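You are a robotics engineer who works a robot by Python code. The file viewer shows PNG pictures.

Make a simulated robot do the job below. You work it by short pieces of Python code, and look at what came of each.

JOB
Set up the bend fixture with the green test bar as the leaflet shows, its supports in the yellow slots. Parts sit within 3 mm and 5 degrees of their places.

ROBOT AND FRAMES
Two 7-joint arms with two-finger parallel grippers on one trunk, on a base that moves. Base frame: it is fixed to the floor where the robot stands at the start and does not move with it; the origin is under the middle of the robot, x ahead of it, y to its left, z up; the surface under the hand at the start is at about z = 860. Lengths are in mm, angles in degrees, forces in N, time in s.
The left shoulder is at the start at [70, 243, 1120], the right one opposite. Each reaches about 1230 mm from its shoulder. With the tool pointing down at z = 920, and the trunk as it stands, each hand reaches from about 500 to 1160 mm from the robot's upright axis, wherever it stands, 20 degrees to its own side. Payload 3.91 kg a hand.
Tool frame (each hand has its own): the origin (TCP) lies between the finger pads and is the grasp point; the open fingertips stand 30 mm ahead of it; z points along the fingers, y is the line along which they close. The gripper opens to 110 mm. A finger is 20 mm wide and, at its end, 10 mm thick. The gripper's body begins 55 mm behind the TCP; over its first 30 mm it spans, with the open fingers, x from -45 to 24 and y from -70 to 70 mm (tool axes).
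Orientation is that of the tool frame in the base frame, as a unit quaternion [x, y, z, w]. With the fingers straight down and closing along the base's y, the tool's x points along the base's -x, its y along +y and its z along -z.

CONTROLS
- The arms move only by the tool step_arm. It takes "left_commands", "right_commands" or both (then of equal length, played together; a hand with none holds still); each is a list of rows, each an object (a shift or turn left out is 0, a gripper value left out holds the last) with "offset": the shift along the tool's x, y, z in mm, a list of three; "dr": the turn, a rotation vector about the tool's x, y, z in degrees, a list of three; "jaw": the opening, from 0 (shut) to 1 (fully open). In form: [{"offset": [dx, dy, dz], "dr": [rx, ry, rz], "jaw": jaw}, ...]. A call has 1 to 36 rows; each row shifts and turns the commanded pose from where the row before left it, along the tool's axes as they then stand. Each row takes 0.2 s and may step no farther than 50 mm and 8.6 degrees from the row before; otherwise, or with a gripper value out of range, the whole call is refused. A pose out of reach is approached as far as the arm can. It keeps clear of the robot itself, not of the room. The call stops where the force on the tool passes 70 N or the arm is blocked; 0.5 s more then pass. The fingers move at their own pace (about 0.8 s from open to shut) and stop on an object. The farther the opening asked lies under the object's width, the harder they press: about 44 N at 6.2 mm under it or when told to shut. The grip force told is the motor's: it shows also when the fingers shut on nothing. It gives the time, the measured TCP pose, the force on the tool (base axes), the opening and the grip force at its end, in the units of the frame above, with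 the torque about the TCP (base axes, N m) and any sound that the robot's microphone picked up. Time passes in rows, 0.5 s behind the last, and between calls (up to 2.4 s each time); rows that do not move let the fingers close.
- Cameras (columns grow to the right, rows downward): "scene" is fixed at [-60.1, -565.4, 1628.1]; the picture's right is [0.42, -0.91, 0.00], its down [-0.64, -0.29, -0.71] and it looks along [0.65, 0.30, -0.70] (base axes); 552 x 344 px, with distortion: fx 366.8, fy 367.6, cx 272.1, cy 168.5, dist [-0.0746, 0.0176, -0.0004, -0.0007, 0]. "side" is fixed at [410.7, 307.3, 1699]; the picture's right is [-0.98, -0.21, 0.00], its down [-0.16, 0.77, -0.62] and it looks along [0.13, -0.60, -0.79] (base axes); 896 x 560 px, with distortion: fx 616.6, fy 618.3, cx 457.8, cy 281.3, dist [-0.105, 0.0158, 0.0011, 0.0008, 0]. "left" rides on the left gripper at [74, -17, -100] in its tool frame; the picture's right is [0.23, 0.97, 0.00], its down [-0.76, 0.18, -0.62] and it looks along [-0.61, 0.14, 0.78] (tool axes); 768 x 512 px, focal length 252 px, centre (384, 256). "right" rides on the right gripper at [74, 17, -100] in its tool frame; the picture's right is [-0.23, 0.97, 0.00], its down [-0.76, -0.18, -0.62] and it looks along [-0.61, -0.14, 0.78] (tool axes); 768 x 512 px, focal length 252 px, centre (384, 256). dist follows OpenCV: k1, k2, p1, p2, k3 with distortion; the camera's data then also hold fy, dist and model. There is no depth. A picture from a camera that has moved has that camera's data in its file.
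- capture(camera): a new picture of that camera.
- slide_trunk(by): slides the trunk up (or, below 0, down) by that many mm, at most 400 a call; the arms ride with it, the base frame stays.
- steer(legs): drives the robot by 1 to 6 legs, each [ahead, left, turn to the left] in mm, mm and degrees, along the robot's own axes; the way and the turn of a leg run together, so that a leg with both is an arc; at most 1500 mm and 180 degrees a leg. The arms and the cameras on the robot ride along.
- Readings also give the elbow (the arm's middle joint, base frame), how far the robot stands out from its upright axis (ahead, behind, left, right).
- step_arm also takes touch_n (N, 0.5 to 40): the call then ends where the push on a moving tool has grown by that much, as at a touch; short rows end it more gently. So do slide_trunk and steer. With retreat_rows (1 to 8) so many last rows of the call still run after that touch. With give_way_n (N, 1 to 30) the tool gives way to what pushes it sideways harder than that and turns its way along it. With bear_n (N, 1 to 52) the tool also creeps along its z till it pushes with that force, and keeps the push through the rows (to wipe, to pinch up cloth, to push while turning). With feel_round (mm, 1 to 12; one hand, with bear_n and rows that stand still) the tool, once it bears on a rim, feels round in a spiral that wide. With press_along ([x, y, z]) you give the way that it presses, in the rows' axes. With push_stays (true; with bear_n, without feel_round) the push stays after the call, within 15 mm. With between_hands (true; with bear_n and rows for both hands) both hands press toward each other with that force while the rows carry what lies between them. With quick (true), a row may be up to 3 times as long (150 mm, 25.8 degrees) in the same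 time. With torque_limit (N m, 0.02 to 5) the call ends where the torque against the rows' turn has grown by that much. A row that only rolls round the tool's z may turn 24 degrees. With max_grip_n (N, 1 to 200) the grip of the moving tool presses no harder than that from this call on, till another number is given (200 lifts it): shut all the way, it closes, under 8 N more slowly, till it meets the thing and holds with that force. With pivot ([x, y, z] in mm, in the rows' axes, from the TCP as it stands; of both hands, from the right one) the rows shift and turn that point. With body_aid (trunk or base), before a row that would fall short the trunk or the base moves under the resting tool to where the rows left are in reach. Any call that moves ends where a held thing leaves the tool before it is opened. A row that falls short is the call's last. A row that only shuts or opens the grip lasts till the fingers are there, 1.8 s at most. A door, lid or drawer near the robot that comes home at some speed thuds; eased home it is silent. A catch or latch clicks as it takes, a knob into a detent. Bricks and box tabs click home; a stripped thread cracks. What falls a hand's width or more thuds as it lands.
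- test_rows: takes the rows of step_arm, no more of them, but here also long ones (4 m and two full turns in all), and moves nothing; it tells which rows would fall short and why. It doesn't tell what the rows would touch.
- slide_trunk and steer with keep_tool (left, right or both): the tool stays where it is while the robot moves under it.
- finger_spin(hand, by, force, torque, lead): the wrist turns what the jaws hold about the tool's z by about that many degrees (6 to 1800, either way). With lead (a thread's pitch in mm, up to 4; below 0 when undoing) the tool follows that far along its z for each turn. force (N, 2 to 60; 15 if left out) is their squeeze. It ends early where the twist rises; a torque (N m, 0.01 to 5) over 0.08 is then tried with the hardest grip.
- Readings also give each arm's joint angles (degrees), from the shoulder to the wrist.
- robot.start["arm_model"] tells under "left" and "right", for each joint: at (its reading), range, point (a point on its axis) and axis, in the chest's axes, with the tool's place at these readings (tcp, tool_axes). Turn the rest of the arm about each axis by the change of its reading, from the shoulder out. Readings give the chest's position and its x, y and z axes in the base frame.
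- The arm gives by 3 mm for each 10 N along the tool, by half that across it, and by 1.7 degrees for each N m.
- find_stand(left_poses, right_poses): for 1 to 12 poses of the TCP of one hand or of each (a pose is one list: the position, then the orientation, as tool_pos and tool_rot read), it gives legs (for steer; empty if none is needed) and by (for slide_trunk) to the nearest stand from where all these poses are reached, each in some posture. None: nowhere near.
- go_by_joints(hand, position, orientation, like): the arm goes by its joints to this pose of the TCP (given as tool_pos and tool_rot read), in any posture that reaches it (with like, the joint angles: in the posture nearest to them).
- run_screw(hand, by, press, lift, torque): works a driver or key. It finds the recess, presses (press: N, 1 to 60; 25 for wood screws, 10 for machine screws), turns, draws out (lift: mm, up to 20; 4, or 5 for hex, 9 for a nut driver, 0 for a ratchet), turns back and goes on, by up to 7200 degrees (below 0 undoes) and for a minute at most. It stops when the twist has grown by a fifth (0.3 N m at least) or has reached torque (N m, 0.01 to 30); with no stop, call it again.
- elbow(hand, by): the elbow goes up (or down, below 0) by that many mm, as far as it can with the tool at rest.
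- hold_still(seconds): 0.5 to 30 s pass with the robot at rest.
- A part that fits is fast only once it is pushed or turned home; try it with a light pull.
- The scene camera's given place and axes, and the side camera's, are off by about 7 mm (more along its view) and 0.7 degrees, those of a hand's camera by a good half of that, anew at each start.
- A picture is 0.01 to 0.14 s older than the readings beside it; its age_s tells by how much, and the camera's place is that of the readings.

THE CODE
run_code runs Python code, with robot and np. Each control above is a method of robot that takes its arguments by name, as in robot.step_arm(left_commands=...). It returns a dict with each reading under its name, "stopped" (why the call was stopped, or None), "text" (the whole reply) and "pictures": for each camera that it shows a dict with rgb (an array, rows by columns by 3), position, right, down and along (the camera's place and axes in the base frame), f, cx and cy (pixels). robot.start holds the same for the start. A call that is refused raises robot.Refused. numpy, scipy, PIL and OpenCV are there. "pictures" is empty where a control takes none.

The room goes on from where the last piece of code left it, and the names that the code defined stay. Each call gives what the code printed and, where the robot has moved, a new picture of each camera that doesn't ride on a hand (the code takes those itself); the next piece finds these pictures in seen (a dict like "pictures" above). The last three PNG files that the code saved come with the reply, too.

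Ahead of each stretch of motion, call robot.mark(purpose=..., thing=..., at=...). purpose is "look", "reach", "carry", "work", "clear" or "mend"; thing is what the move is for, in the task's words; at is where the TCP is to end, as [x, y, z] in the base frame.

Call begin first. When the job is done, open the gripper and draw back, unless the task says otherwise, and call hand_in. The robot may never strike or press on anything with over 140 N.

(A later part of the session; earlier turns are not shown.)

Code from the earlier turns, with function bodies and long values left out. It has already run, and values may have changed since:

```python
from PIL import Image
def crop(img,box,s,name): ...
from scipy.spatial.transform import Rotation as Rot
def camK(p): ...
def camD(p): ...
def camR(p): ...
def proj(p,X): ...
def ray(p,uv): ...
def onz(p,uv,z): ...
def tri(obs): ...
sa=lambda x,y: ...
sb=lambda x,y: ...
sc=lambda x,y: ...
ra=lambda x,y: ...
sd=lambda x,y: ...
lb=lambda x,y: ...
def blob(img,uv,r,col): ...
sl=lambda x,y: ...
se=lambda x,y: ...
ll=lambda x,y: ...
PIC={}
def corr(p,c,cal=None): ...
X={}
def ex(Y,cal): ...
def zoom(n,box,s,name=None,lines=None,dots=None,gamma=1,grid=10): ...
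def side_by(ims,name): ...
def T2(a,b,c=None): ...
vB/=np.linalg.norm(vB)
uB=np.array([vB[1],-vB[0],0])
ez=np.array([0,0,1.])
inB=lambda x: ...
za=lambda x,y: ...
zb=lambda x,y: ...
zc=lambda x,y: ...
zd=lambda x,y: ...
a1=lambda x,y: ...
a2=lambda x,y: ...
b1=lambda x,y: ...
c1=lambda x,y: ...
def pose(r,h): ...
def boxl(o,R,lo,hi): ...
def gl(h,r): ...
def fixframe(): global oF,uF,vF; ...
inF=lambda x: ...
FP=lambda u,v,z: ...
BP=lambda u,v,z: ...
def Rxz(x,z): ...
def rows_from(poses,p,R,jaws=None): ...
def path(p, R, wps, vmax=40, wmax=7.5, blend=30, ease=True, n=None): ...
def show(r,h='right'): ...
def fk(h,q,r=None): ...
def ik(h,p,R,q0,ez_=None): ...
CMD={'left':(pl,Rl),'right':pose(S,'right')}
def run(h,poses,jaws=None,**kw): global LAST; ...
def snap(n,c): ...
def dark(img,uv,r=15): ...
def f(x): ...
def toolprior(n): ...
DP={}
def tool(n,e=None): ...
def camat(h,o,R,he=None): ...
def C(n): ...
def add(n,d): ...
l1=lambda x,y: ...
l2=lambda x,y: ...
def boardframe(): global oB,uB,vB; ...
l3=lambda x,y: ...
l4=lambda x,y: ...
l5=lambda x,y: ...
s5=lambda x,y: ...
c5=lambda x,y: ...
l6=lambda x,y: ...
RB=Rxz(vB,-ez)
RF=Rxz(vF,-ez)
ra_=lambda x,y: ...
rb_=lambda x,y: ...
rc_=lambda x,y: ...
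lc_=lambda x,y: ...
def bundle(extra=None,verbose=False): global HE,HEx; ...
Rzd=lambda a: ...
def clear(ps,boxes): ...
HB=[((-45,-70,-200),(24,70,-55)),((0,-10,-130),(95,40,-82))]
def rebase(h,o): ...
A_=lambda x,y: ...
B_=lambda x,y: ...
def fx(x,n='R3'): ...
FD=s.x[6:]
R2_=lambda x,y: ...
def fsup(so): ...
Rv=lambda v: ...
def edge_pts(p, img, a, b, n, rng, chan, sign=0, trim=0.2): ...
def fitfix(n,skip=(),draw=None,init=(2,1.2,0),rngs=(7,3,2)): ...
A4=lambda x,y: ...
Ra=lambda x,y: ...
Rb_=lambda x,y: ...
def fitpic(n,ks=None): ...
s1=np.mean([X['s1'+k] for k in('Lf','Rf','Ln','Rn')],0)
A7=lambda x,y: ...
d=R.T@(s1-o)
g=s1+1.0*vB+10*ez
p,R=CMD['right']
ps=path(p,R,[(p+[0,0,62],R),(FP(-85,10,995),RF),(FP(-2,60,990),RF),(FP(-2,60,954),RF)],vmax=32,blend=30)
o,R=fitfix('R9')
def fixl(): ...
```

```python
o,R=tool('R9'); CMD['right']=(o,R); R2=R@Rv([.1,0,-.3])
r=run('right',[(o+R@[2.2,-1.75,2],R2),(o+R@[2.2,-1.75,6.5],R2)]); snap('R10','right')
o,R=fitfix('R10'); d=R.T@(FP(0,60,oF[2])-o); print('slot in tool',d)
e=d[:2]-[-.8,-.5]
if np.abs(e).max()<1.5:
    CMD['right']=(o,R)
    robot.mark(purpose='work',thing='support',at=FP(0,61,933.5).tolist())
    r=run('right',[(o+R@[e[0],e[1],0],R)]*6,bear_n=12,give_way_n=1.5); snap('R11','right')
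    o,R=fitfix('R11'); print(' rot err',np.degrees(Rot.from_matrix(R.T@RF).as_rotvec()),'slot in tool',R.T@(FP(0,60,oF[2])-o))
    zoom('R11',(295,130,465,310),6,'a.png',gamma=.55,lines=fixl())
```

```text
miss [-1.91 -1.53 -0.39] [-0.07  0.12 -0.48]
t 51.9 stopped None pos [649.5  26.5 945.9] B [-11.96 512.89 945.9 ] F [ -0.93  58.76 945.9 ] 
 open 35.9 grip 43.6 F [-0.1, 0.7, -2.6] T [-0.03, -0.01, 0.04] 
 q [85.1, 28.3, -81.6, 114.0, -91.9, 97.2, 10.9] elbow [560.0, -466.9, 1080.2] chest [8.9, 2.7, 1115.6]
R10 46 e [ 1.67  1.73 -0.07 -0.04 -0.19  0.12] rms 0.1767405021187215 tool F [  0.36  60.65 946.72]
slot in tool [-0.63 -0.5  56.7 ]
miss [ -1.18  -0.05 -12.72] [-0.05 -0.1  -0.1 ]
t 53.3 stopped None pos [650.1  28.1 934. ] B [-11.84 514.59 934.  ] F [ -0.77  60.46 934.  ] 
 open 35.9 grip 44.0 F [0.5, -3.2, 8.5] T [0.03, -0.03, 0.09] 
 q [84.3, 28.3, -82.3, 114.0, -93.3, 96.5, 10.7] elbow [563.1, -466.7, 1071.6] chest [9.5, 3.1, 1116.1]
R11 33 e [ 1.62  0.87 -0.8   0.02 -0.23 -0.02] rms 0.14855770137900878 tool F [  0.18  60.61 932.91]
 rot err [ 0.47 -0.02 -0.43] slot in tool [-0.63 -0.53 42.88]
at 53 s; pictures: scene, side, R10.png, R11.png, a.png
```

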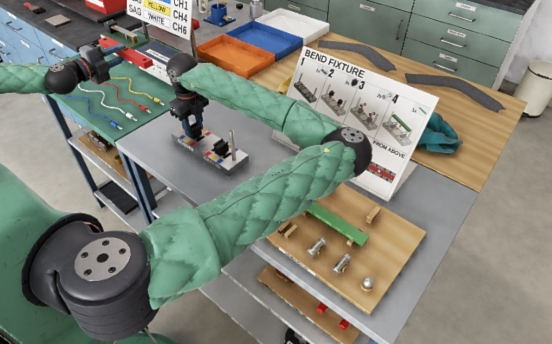

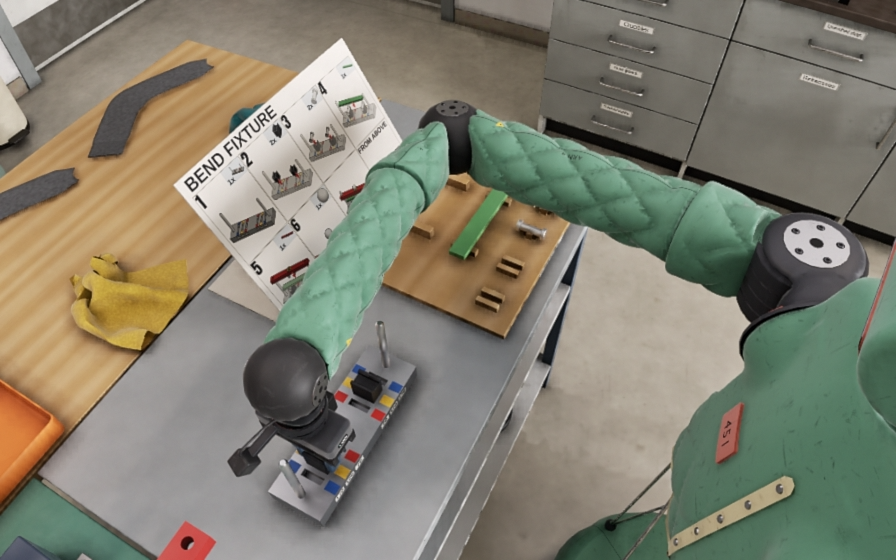

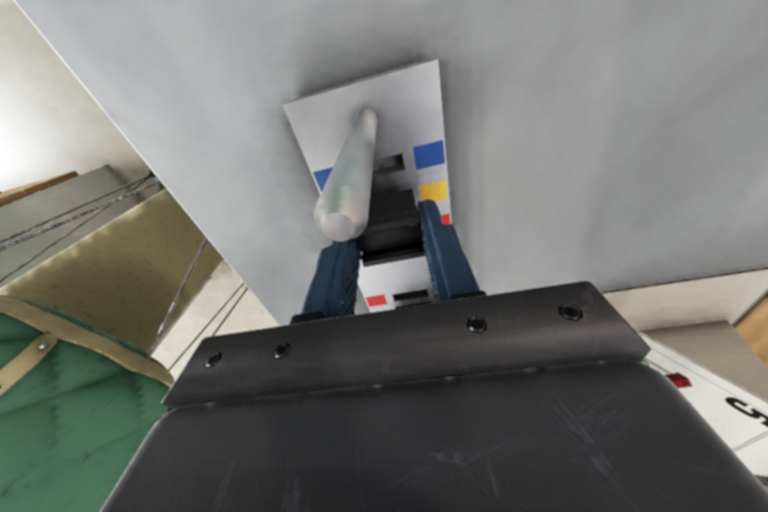

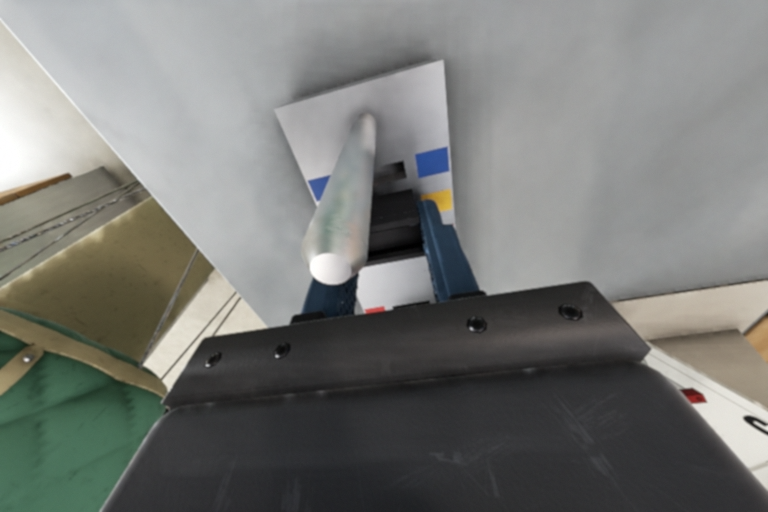

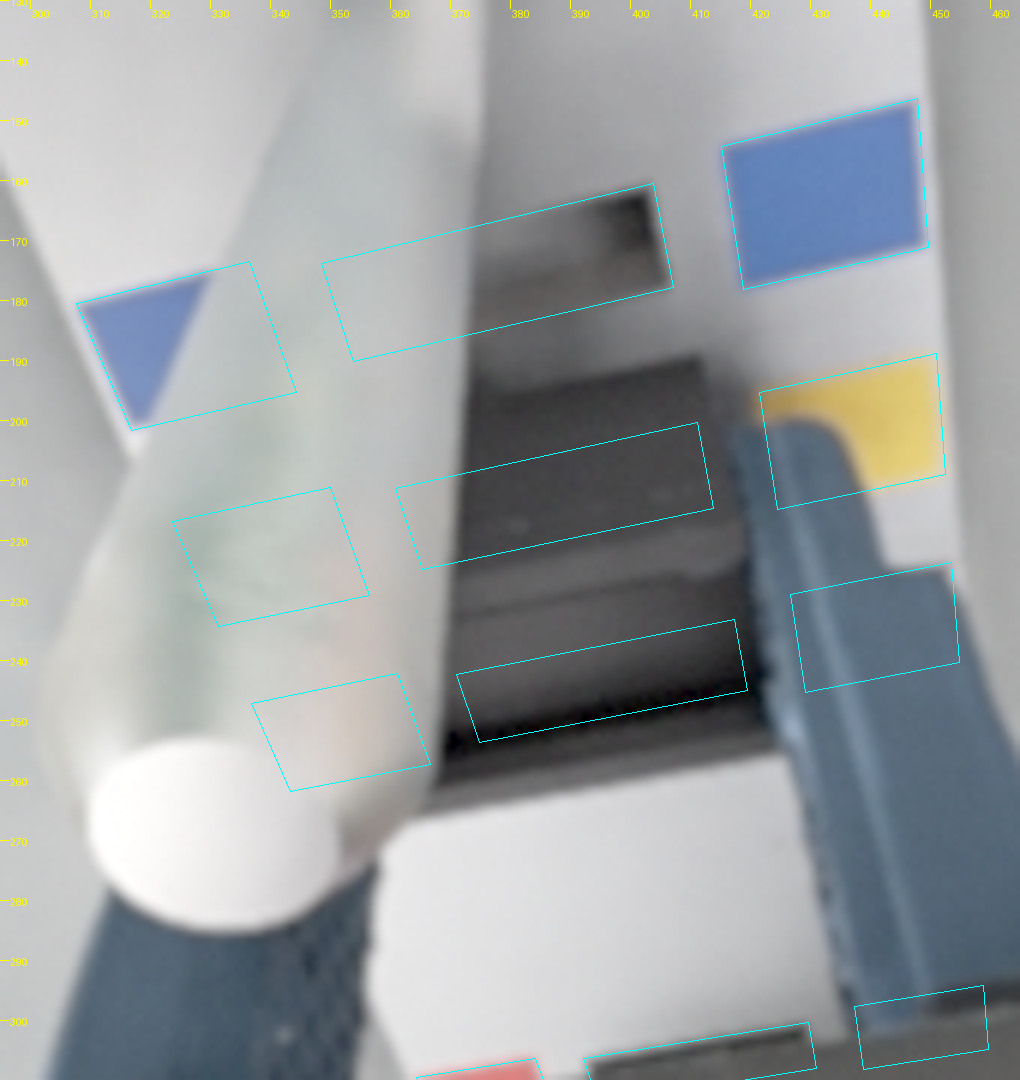

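```python
def circ(c,a,b,r,n=32): return [c+r*(np.cos(t)*a+np.sin(t)*b) for t in np.linspace(0,2*np.pi,n+1)]
def rolll(c,u,L=53,D=18,t=6,d=12):
    v=np.cross(ez,u); o=[circ(c+s*u,v,ez,D/2) for s in(-L/2,-L/2+t,L/2-t,L/2)]+[circ(c+s*u,v,ez,d/2) for s in(-L/2+t,L/2-t)]; return o
RL=rolll(BP(-90,-20.3,888.5),uB)+rolll(BP(-90,-90.3,888.5),uB)
side_by([zoom('L5',(535,0,635,75),8,lines=RL),zoom('L6',(540,85,640,160),8,lines=RL)],'a.png')
side_by([zoom('R1',(370,245,450,305),10,lines=RL),zoom('side',(508,168,578,248),10,lines=RL)],'b.png')
```

```text
at 53 s; pictures: a.png, b.png
```

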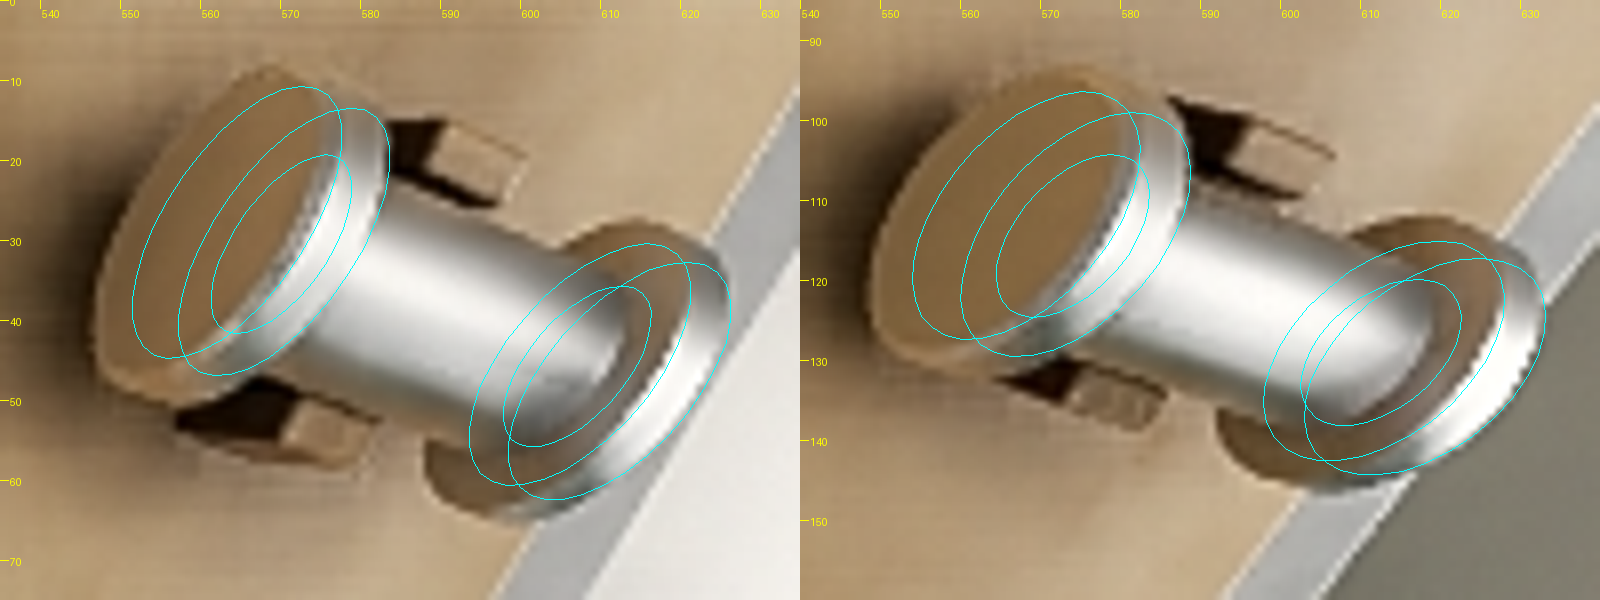

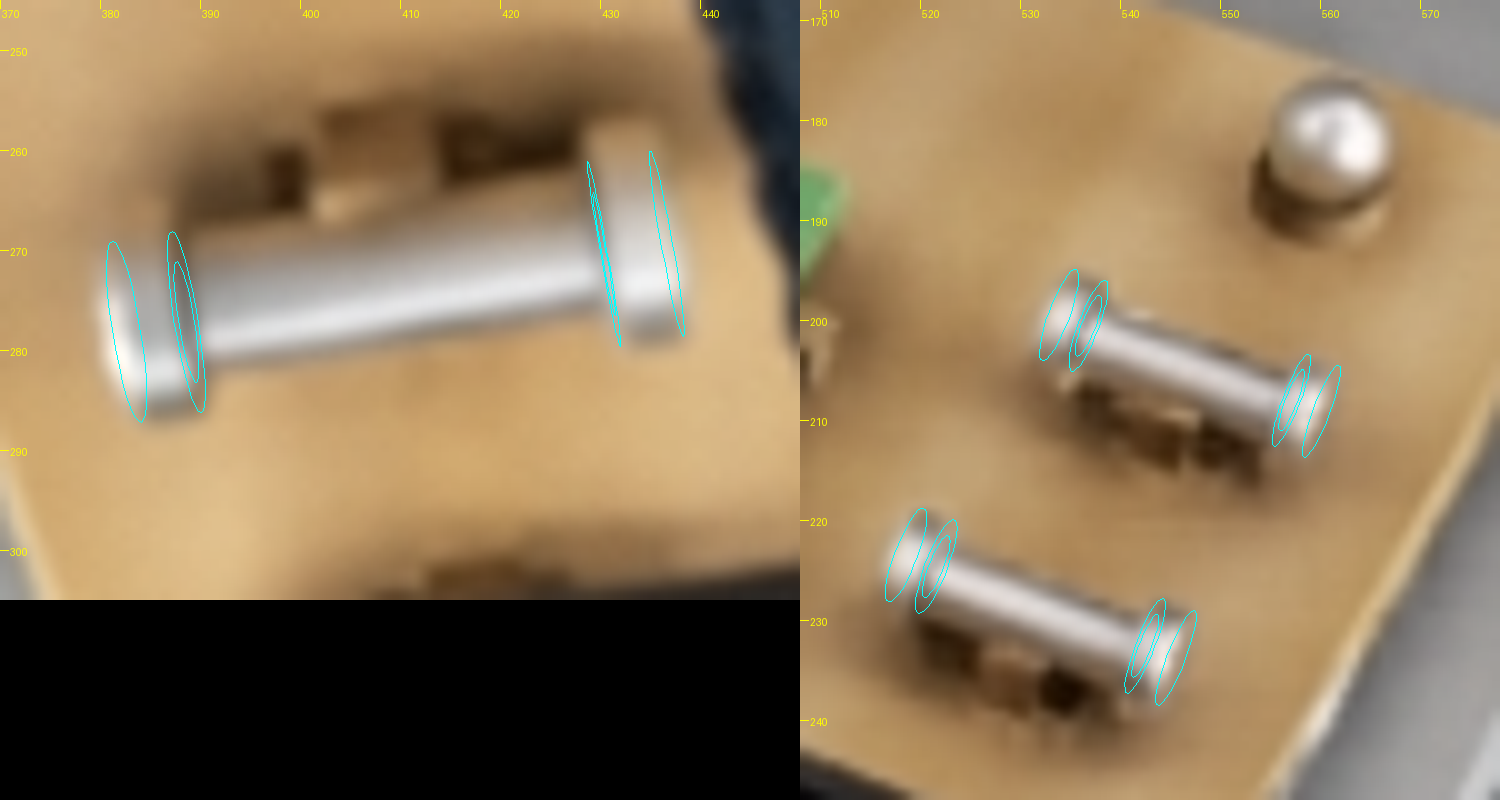

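```python
RD=dict(L=52,D=22,t=6,d=14)
RL=rolll(BP(-90,-20,886.2),uB,**RD)+rolll(BP(-90,-90,886.2),uB,**RD)
side_by([zoom('L5',(535,0,635,75),8,lines=RL),zoom('L6',(540,85,640,160),8,lines=RL)],'a.png')
o,R=tool('R11'); CMD['right']=(o,R)
robot.mark(purpose='clear',thing='support',at=(o+42*ez).tolist())
r=run('right',[(o+4*ez,R),(o+4*ez,R),(o+12*ez,R),(o+28*ez,R),(o+48*ez,R)],jaws=[50/110,None,None,None,None])
pm,Rm=pose(r,'right'); CMD['right']=(pm+[1.2,1.3,0],Rm); p,R=CMD['right']
ro1=BP(-90,-20,886.2); ro2=BP(-90,-90,886.2)
ps=path(p,R,[(FP(-90,20,998),RF),(ro1+100*ez+1.5*uB,RB),(ro1+53*ez+1.5*uB,RB)],vmax=38,blend=35)
print(len(ps),clear(ps,HB+[((-11,-48,-55),(11,48,30))]))
robot.mark(purpose='reach',thing='roller',at=(ro1+22*ez).tolist())
r=run('right',ps,jaws=[None]*6+[66/110]*(len(ps)-6)); snap('R12','right')
zoom('R12',(320,130,460,270),8,'b.png',gamma=.8,lines=RL)
```

```text
miss [-0.96 -0.19 -4.21] [-0.31  0.44  0.36]
t 54.7 stopped None pos [650.1  27.8 976.7] B [-11.75 514.3  976.7 ] F [ -0.69  60.17 976.7 ] 
 open 49.7 grip 0.1 F [-0.1, 0.1, 0.0] T [-0.03, -0.03, 0.02] 
 q [86.8, 28.0, -80.1, 113.7, -89.7, 99.0, 10.7] elbow [563.7, -464.3, 1096.1] chest [9.8, 3.0, 1116.5]
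19 36.56701830516769
miss [ 0.7   0.71 -0.3 ] [0.3  0.37 0.03]
t 59.6 stopped None pos [ 427.  -462.7  938.9] B [-88.03 -19.13 938.9 ] F [ -86.92 -471.74  938.9 ] 
 open 66.0 grip 0.2 F [0.0, 0.5, -0.1] T [0.0, 0.01, 0.04] 
 q [78.6, 97.7, -77.3, 141.3, -87.7, 89.6, -30.0] elbow [37.3, -783.7, 1134.9] chest [5.4, 0.0, 1117.5]
at 60 s; pictures: scene, side, a.png, R12.png, b.png
```

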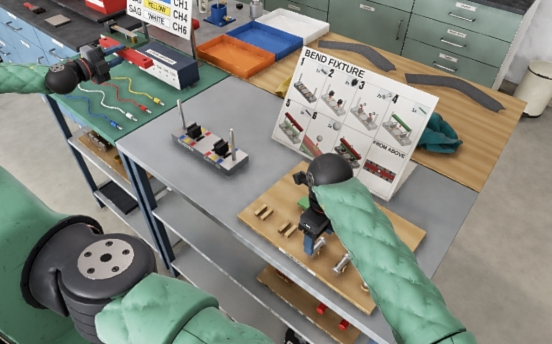

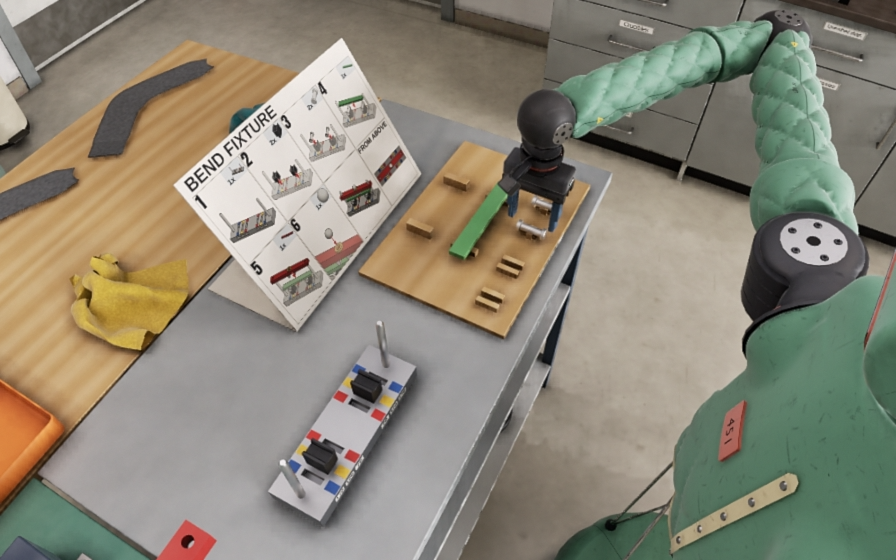

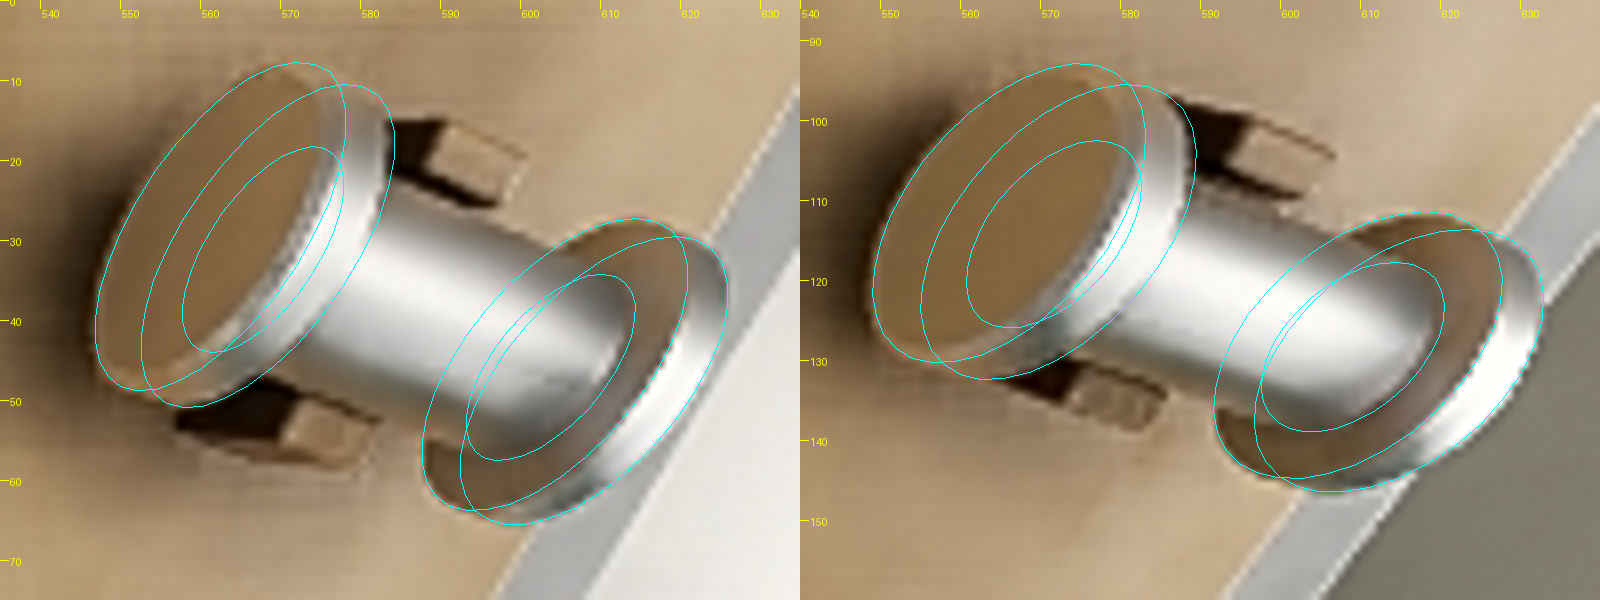

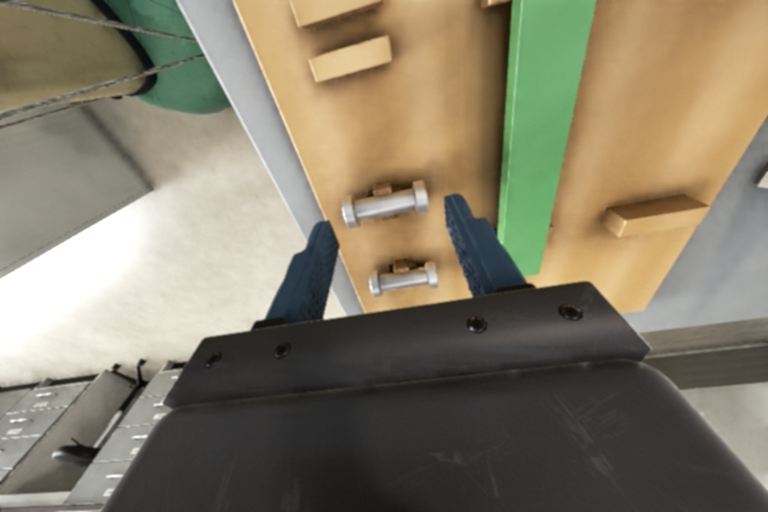

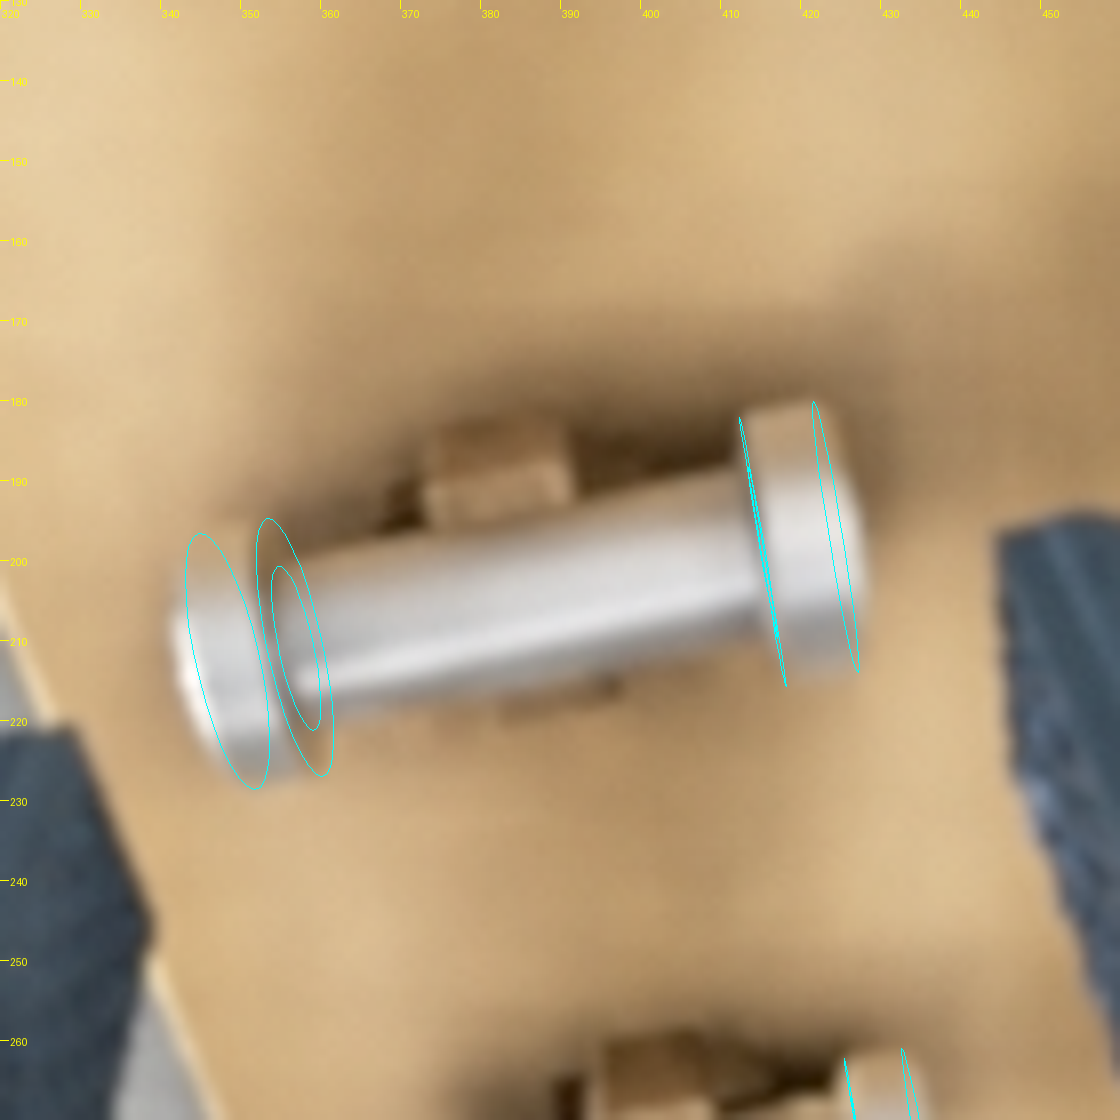

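```python
RD=dict(L=54,D=22,t=7,d=14)
o,R=tool('R12'); print(R.T@(ro1-o)); CMD['right']=(o,R)
def down(o,g,R,st=((.7,.2),(1,.55),(1,.85),(1,1))): return [(np.r_[(o+(g-o)*a)[:2],o[2]+(g[2]-o[2])*b],R) for a,b in st]
g=ro1+.7*vB+21.8*ez
ps=down(o,g,RB)
r=run('right',ps+[ps[-1]]*2,jaws=[None]*5+[0]); snap('R13','right')
if 50<r['right_opening']<56:
    p,R=CMD['right']
    ps=path(p,R,[(p+[0,0,62],R),(FP(-85,-115,985),RF),(FP(-1,-59,985),RF),(FP(-1,-59,967),RF)],vmax=36,blend=30)
    print(len(ps),clear(ps,HB+[((-12,-43,-55),(12,43,35))]))
    robot.mark(purpose='carry',thing='roller',at=FP(0,-59,945).tolist())
    r=run('right',ps); snap('R14','right')
    o,R=fitfix('R14'); print(' rot err',np.degrees(Rot.from_matrix(R.T@RF).as_rotvec()),'groove in tool',R.T@(FP(0,-60,924)-o))
    RFm=np.stack([uF,vF,ez],1)
    supl=boxl(FP(0,-60,890),RFm,(-18,-12.8,0),(18,12.8,34))+boxl(FP(0,60,890),RFm,(-18,-12.8,0),(18,12.8,34))
    o3,R3=tool('R13')
    side_by([zoom('R13',(320,165,450,275),6,gamma=.8,lines=rolll(o3+R3@[-.7,0,21.8],R3[:,1],**RD)),zoom('R14',(320,165,450,275),6,gamma=.6,lines=rolll(o+R@[-.7,0,21.8],R[:,1],**RD)+supl)],'a.png')
```

```text
[ 0.16 -1.48 52.53]
miss [-1.06 -0.09 -1.2 ] [-0.02 -0.16  0.03]
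t 61.7 stopped None pos [ 424.  -462.4  906.8] B [-90.99 -19.68 906.8 ] F [ -89.89 -472.24  906.8 ] 
 open 53.1 grip 44.1 F [0.0, -0.6, 1.4] T [-0.03, -0.01, 0.01] 
 q [75.7, 97.8, -79.5, 141.8, -91.9, 85.9, -29.6] elbow [33.3, -782.9, 1132.5] chest [5.4, 0.1, 1117.5]
17 6.906316695643605
miss [-0.65 -1.6  -0.7 ] [-0.13 -0.39 -0.06]
t 66.2 stopped None pos [617.8 -88.7 966.3] B [-10.01 393.42 966.3 ] F [ -1.21 -60.72 966.3 ] 
 open 53.1 grip 44.2 F [0.6, -0.1, -0.2] T [0.01, 0.04, 0.01] 
 q [83.8, 41.4, -77.7, 123.4, -90.3, 99.3, 6.7] elbow [496.5, -571.6, 1080.2] chest [9.3, 2.3, 1118.2]
R14 82 e [ 0.97  1.46  0.67 -0.09  0.02 -0.21] rms 0.1811170893555945 tool F [ -0.59 -60.   966.93]
 rot err [ 0.41  0.12 -0.28] groove in tool [ 0.09  0.28 42.93]
at 66 s; pictures: scene, side, R13.png, R14.png, a.png
```

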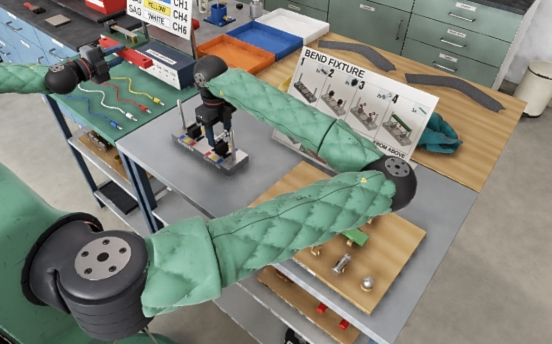

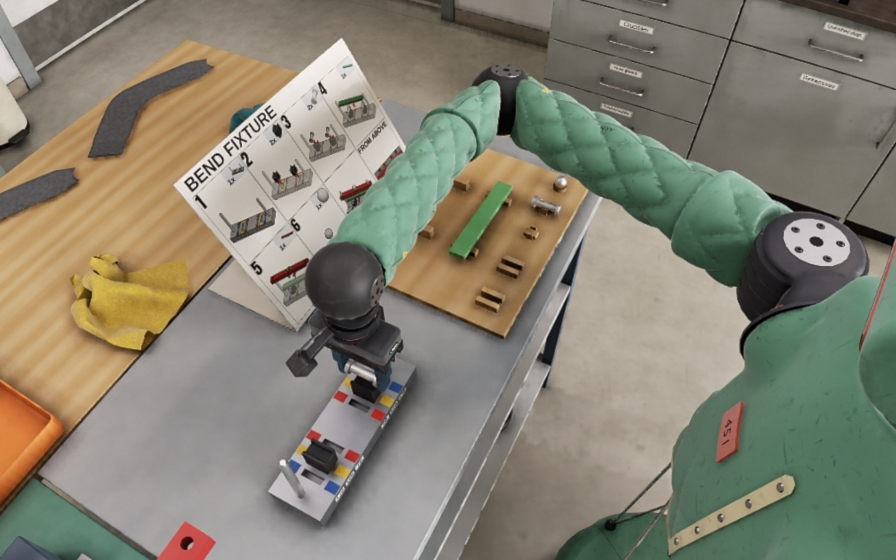

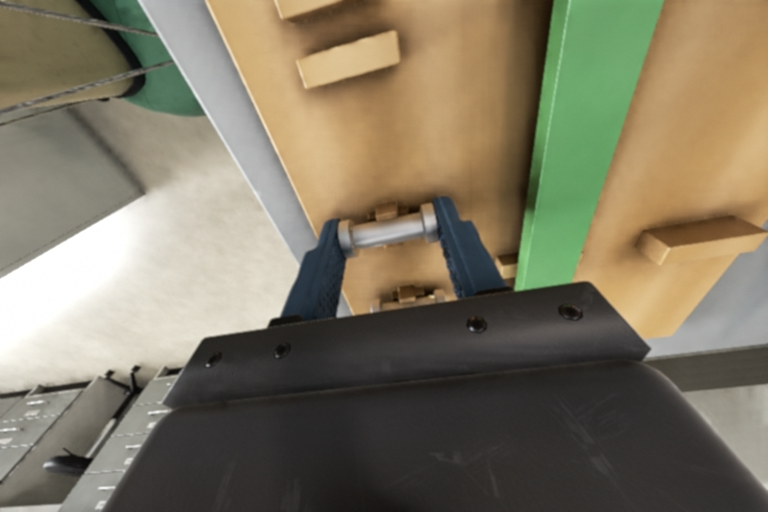

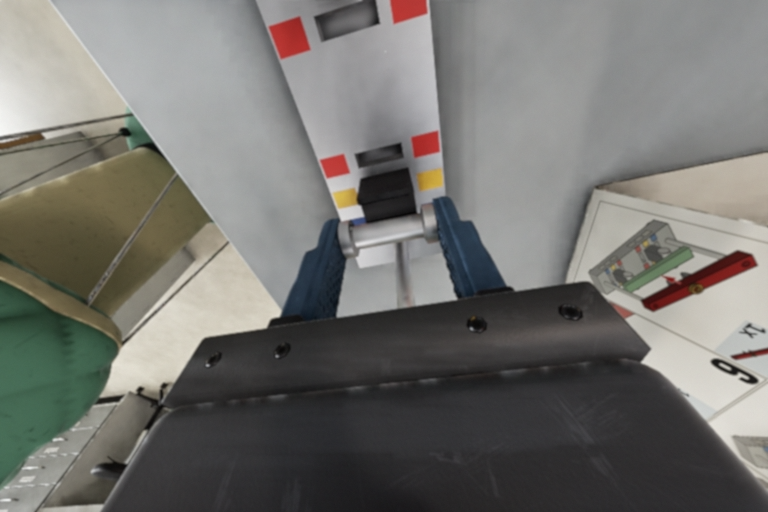

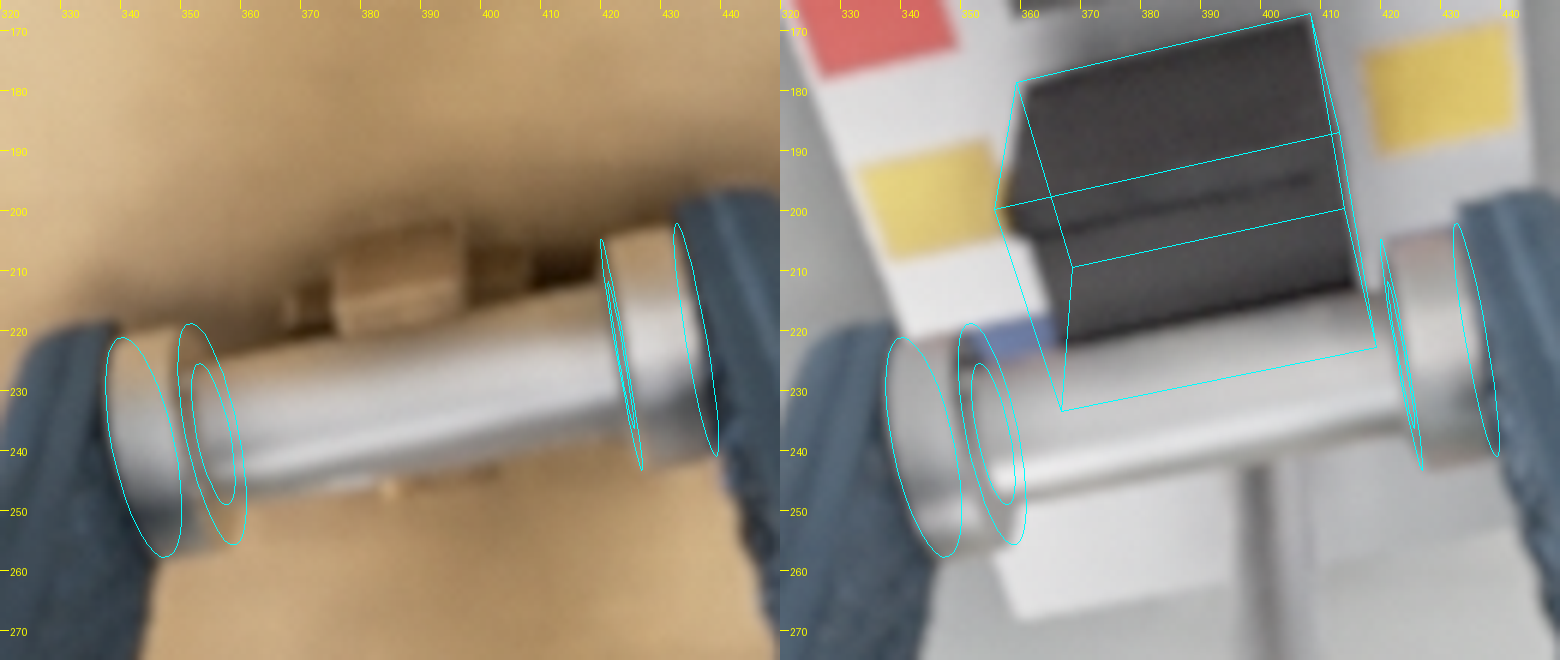

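```python
o,R=tool('R14'); CMD['right']=(o,R); R2=R@Rv([.3,0,-.25])
ps=[(o+R@[.5,.6,z],R2) for z in (5,11,16,19,21,22.5,24)]
r=run('right',ps,touch_n=4); snap('R15','right')
o,R=fitfix('R15'); print(' rot err',np.degrees(Rot.from_matrix(R.T@RF).as_rotvec()),'groove in tool',R.T@(FP(0,-60,924)-o))
zoom('R15',(320,165,450,275),8,'a.png',gamma=.6,lines=rolll(o+R@[-.7,0,21.8],R[:,1],**RD)+supl)
# groove depth from earlier pictures
for n,uv in [('L5',lc_(388,507)),('L5',lc_(452,382)),('R2',Ra(190,362)),('R2',Ra(308,695))]:
    o_,d_=ray(C(n),uv); uu=-72 if n=='L5' else -107.4
    print(n,inB(o_+d_*(uu-inB(o_)[0])/(d_@uB)))
```

```text
miss [-0.15  0.54  0.96] [0.06 0.   0.13]
t 68.3 stopped stopped in row 7 (right hand): the force on the tool changed by as much as was asked; the commanded pose now lies on the row's line, as far along as the tool got pos [619.3 -87.4 943.9] B [ -8.94 395.09 943.9 ] F [ -0.1  -59.07 943.9 ] 
 open 53.1 grip 43.4 F [-0.2, 0.8, -0.2] T [0.0, -0.01, 0.02] 
 q [83.0, 41.5, -79.3, 123.2, -91.5, 97.8, 6.0] elbow [497.8, -573.9, 1070.1] chest [9.7, 2.8, 1116.5]
R15 67 e [ 1.18  0.94  0.63 -0.07  0.01 -0.09] rms 0.2991734448992258 tool F [  0.82 -58.98 944.94]
 rot err [-0.02  0.1   0.05] groove in tool [-0.98 -0.81 20.95]
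L5 [-72.    76.91 912.8 ]
L5 [-72.    62.99 912.14]
R2 [-107.4   157.45  910.76]
R2 [-107.4   142.12  910.92]
at 68 s; pictures: scene, side, R15.png, a.png
```

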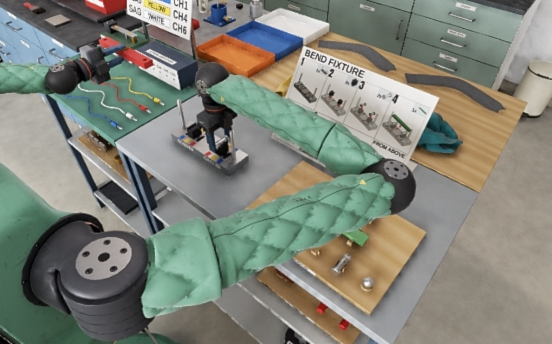

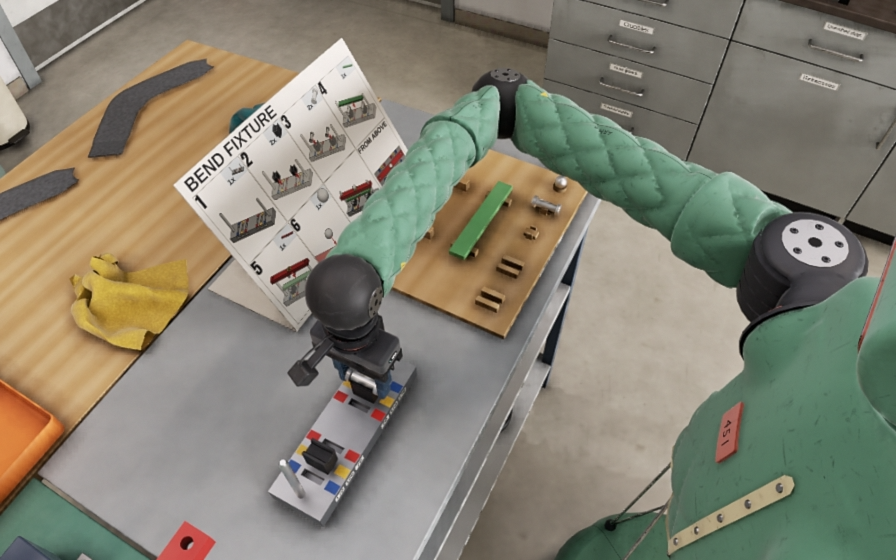

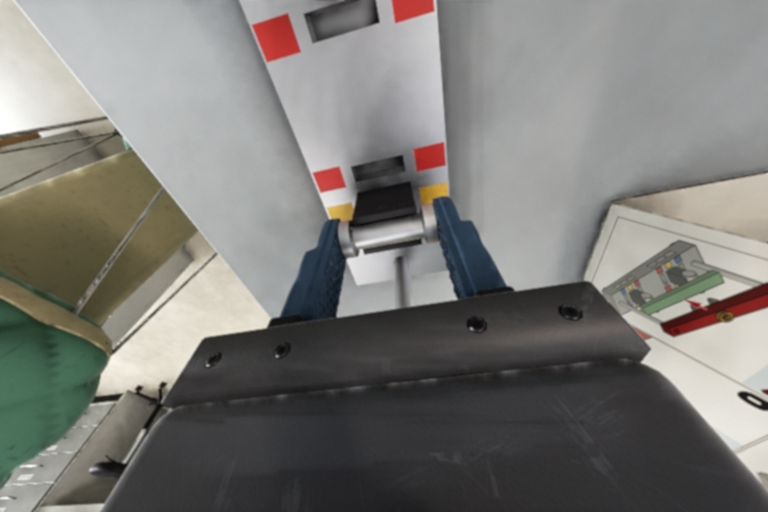

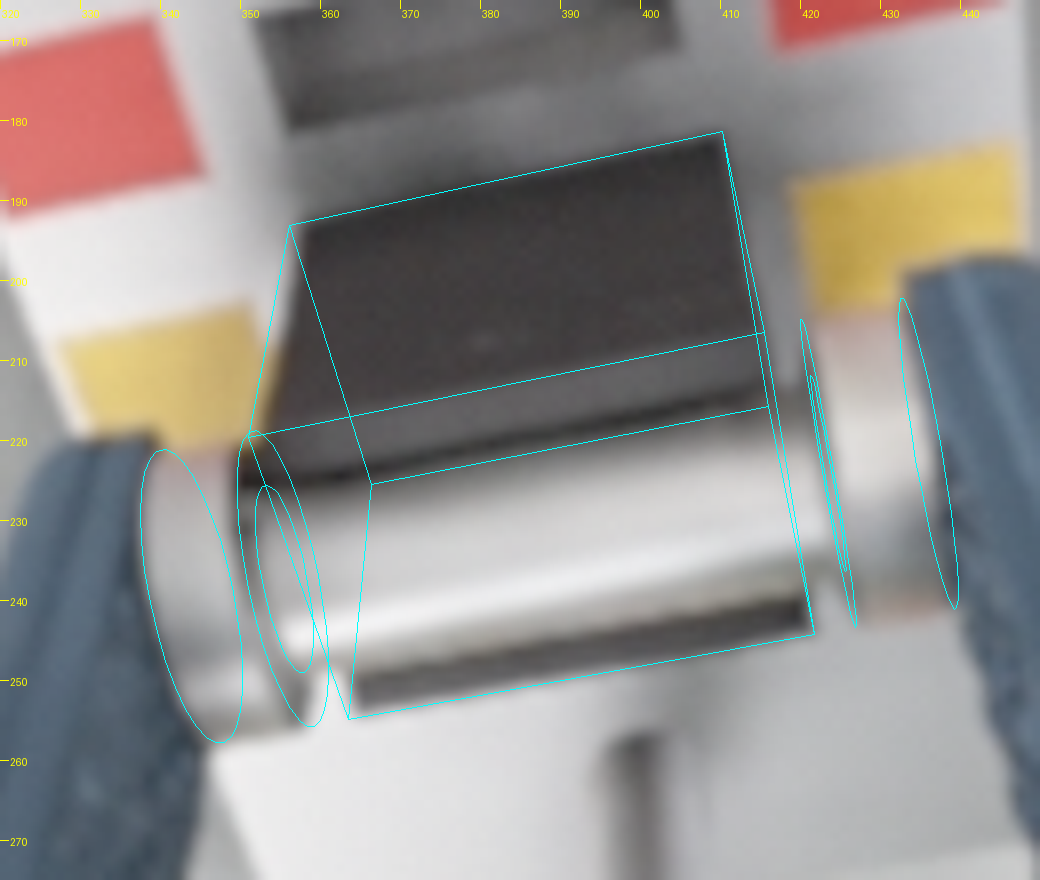

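```python
o,R=tool('R15'); CMD['right']=(o,R)
robot.mark(purpose='clear',thing='roller',at=(o+38*ez).tolist())
r=run('right',[(o,R),(o,R),(o+7*ez,R),(o+22*ez+1*vF,R),(o+38*ez+3*vF,R)],jaws=[66/110,None,None,None,None])
pm,Rm=pose(r,'right'); CMD['right']=((pm+[1.2,1.3,0]+CMD['right'][0])/2,Rm); p,R=CMD['right']
ps=path(p,R,[(FP(-90,-70,992),RF),(ro2+95*ez,RB),(ro2+53*ez,RB)],vmax=38,blend=35)
print(len(ps),clear(ps,HB+[((-11,-48,-55),(11,48,30))]))
robot.mark(purpose='reach',thing='roller',at=(ro2+22*ez).tolist())
r=run('right',ps); snap('R16','right')
zoom('R16',(320,150,460,250),8,'b.png',gamma=.8,lines=rolll(ro2,uB,**RD))
```

```text
miss [-1.4  -0.54  1.46] [-0.   -0.12  0.04]
t 70.0 stopped None pos [619.6 -85.2 984.4] B [ -9.27 397.28 984.4 ] F [ -0.39 -56.87 984.4 ] 
 open 65.9 grip 0.0 F [-0.9, -1.0, 0.6] T [-0.01, 0.0, 0.01] 
 q [85.3, 40.8, -77.3, 122.7, -88.1, 100.0, 6.6] elbow [499.9, -569.9, 1092.4] chest [9.4, 3.0, 1116.5]
18 34.12716388379476
miss [-0.99 -0.14 -2.2 ] [ 0.16 -0.02  0.28]
t 74.7 stopped None pos [ 404.2 -530.3  937. ] B [-90.91 -90.41 937.  ] F [ -91.13 -542.95  937.  ] 
 open 65.9 grip 0.1 F [-0.6, -0.4, -0.6] T [0.04, 0.05, -0.02] 
 q [79.3, 105.8, -79.6, 138.8, -88.1, 87.4, -40.8] elbow [-36.5, -772.1, 1148.8] chest [4.5, -1.0, 1119.4]
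at 75 s; pictures: scene, side, R16.png, b.png
```

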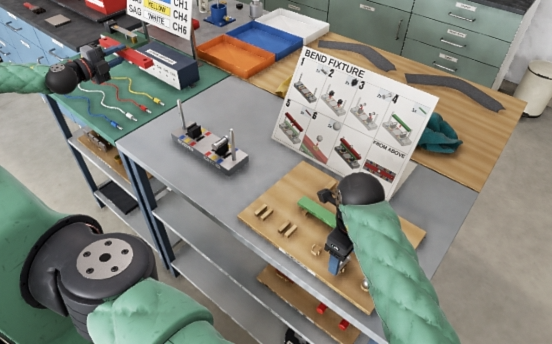

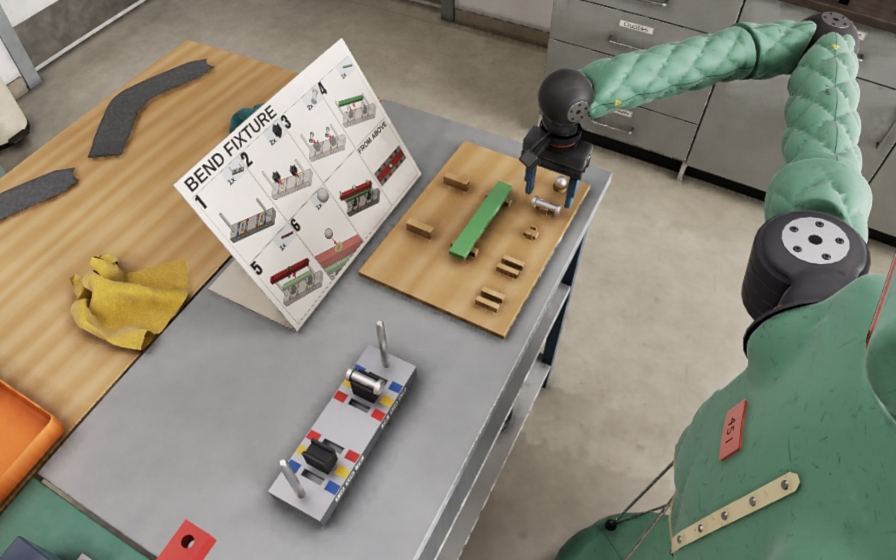

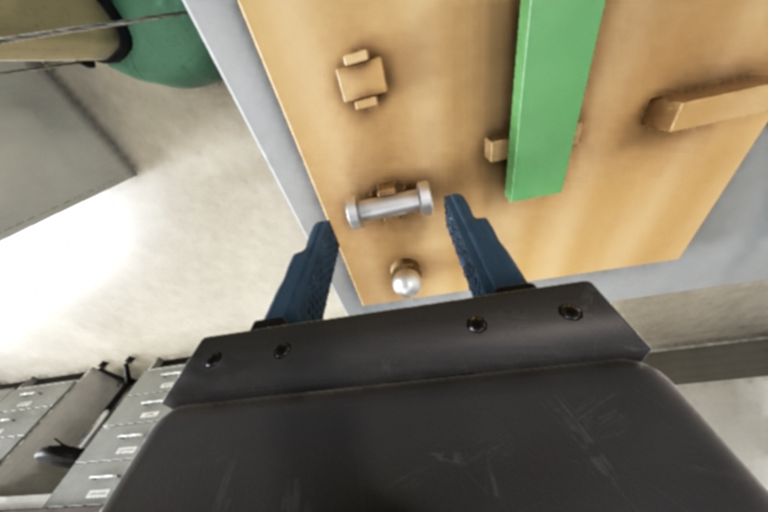

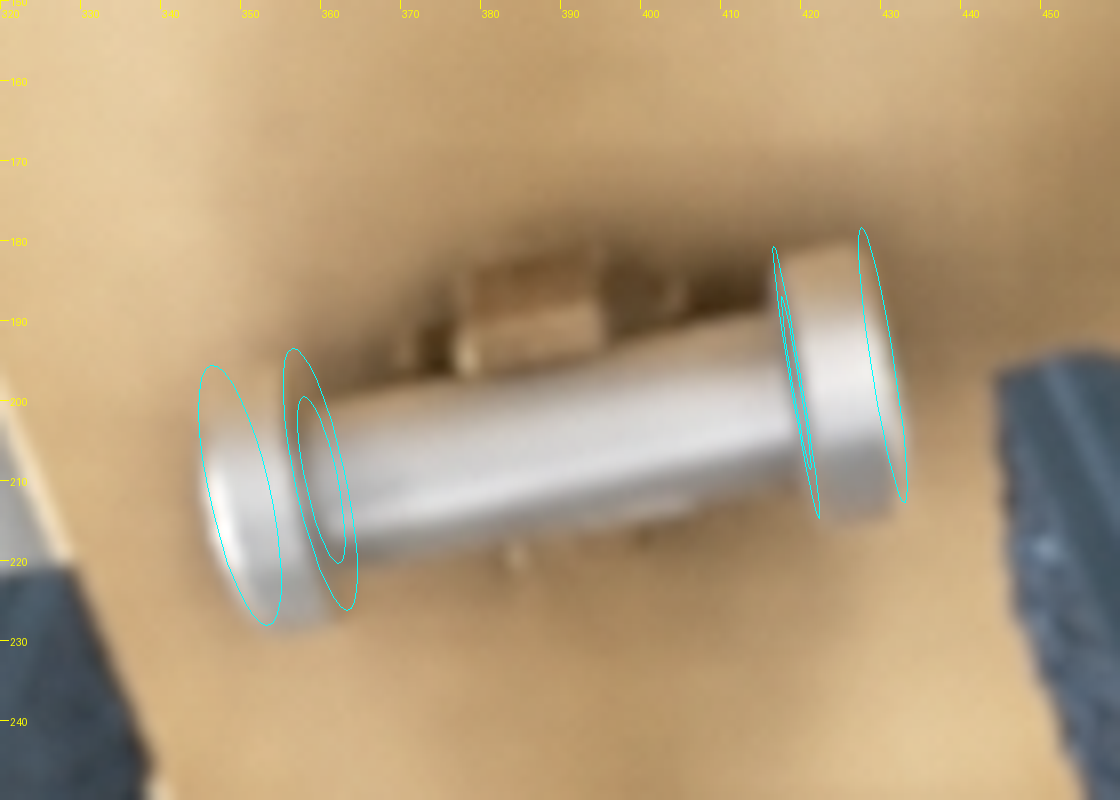

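```python
DP['R16']=np.r_[1.0*vB+.5*ez,0,0,0]
o,R=tool('R16'); print(R.T@(ro2-o)); CMD['right']=(o,R)
g=ro2+.7*vB+21.8*ez
ps=down(o,g,RB)
r=run('right',ps+[ps[-1]]*2,jaws=[None]*5+[0]); snap('R17','right')
if 50<r['right_opening']<56:
    p,R=CMD['right']
    ps=path(p,R,[(p+[0,0,62],R),(FP(-95,10,990),RF),(FP(-.5,61.5,988),RF),(FP(-.5,61.5,967),RF)],vmax=40,blend=30)
    print(len(ps),clear(ps,HB+[((-12,-43,-55),(12,43,35))]))
    robot.mark(purpose='carry',thing='roller',at=FP(0,61,945).tolist())
    r=run('right',ps); snap('R18','right')
    o,R=fitfix('R18',init=(1.3,1.2,0)); print(' rot err',np.degrees(Rot.from_matrix(R.T@RF).as_rotvec()),'groove in tool',R.T@(FP(0,60,924)-o))
    zoom('R18',(320,135,450,275),8,'a.png',gamma=.6,lines=rolll(o+R@[-.7,0,21.8],R[:,1],**RD)+supl+fixl())
```

```text
[ 0.26  1.22 51.33]
miss [ 0.81 -0.91  0.4 ] [-0.09 -0.07 -0.22]
t 76.8 stopped None pos [ 406.2 -530.4  908.4] B [-88.97 -89.94 908.4 ] F [ -89.18 -542.52  908.4 ] 
 open 52.8 grip 44.4 F [1.7, -0.7, 1.3] T [-0.02, -0.01, 0.01] 
 q [76.9, 105.4, -81.8, 138.8, -91.4, 84.3, -39.9] elbow [-33.5, -773.5, 1148.9] chest [4.6, -1.0, 1119.4]
21 28.204275503102686
miss [ 0.57 -3.03 -3.4 ] [-0.23  0.11 -0.31]
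t 82.1 stopped None pos [651.2  26.  963.6] B [-10.19 512.88 963.6 ] F [  0.85  58.73 963.6 ] 
 open 52.8 grip 43.9 F [0.7, -0.8, -0.4] T [0.02, -0.03, -0.01] 
 q [85.1, 28.1, -79.7, 113.7, -91.2, 99.0, 10.6] elbow [561.9, -464.3, 1084.9] chest [9.9, 4.1, 1117.3]
R18 86 e [ 1.56  1.75 -0.74 -0.11 -0.18  0.04] rms 0.23648588226293696 tool F [  2.12  59.64 964.19]
 rot err [ 0.14  0.32 -0.26] groove in tool [ 0.58 -2.22 40.19]
at 82 s; pictures: scene, side, R17.png, R18.png, a.png
```

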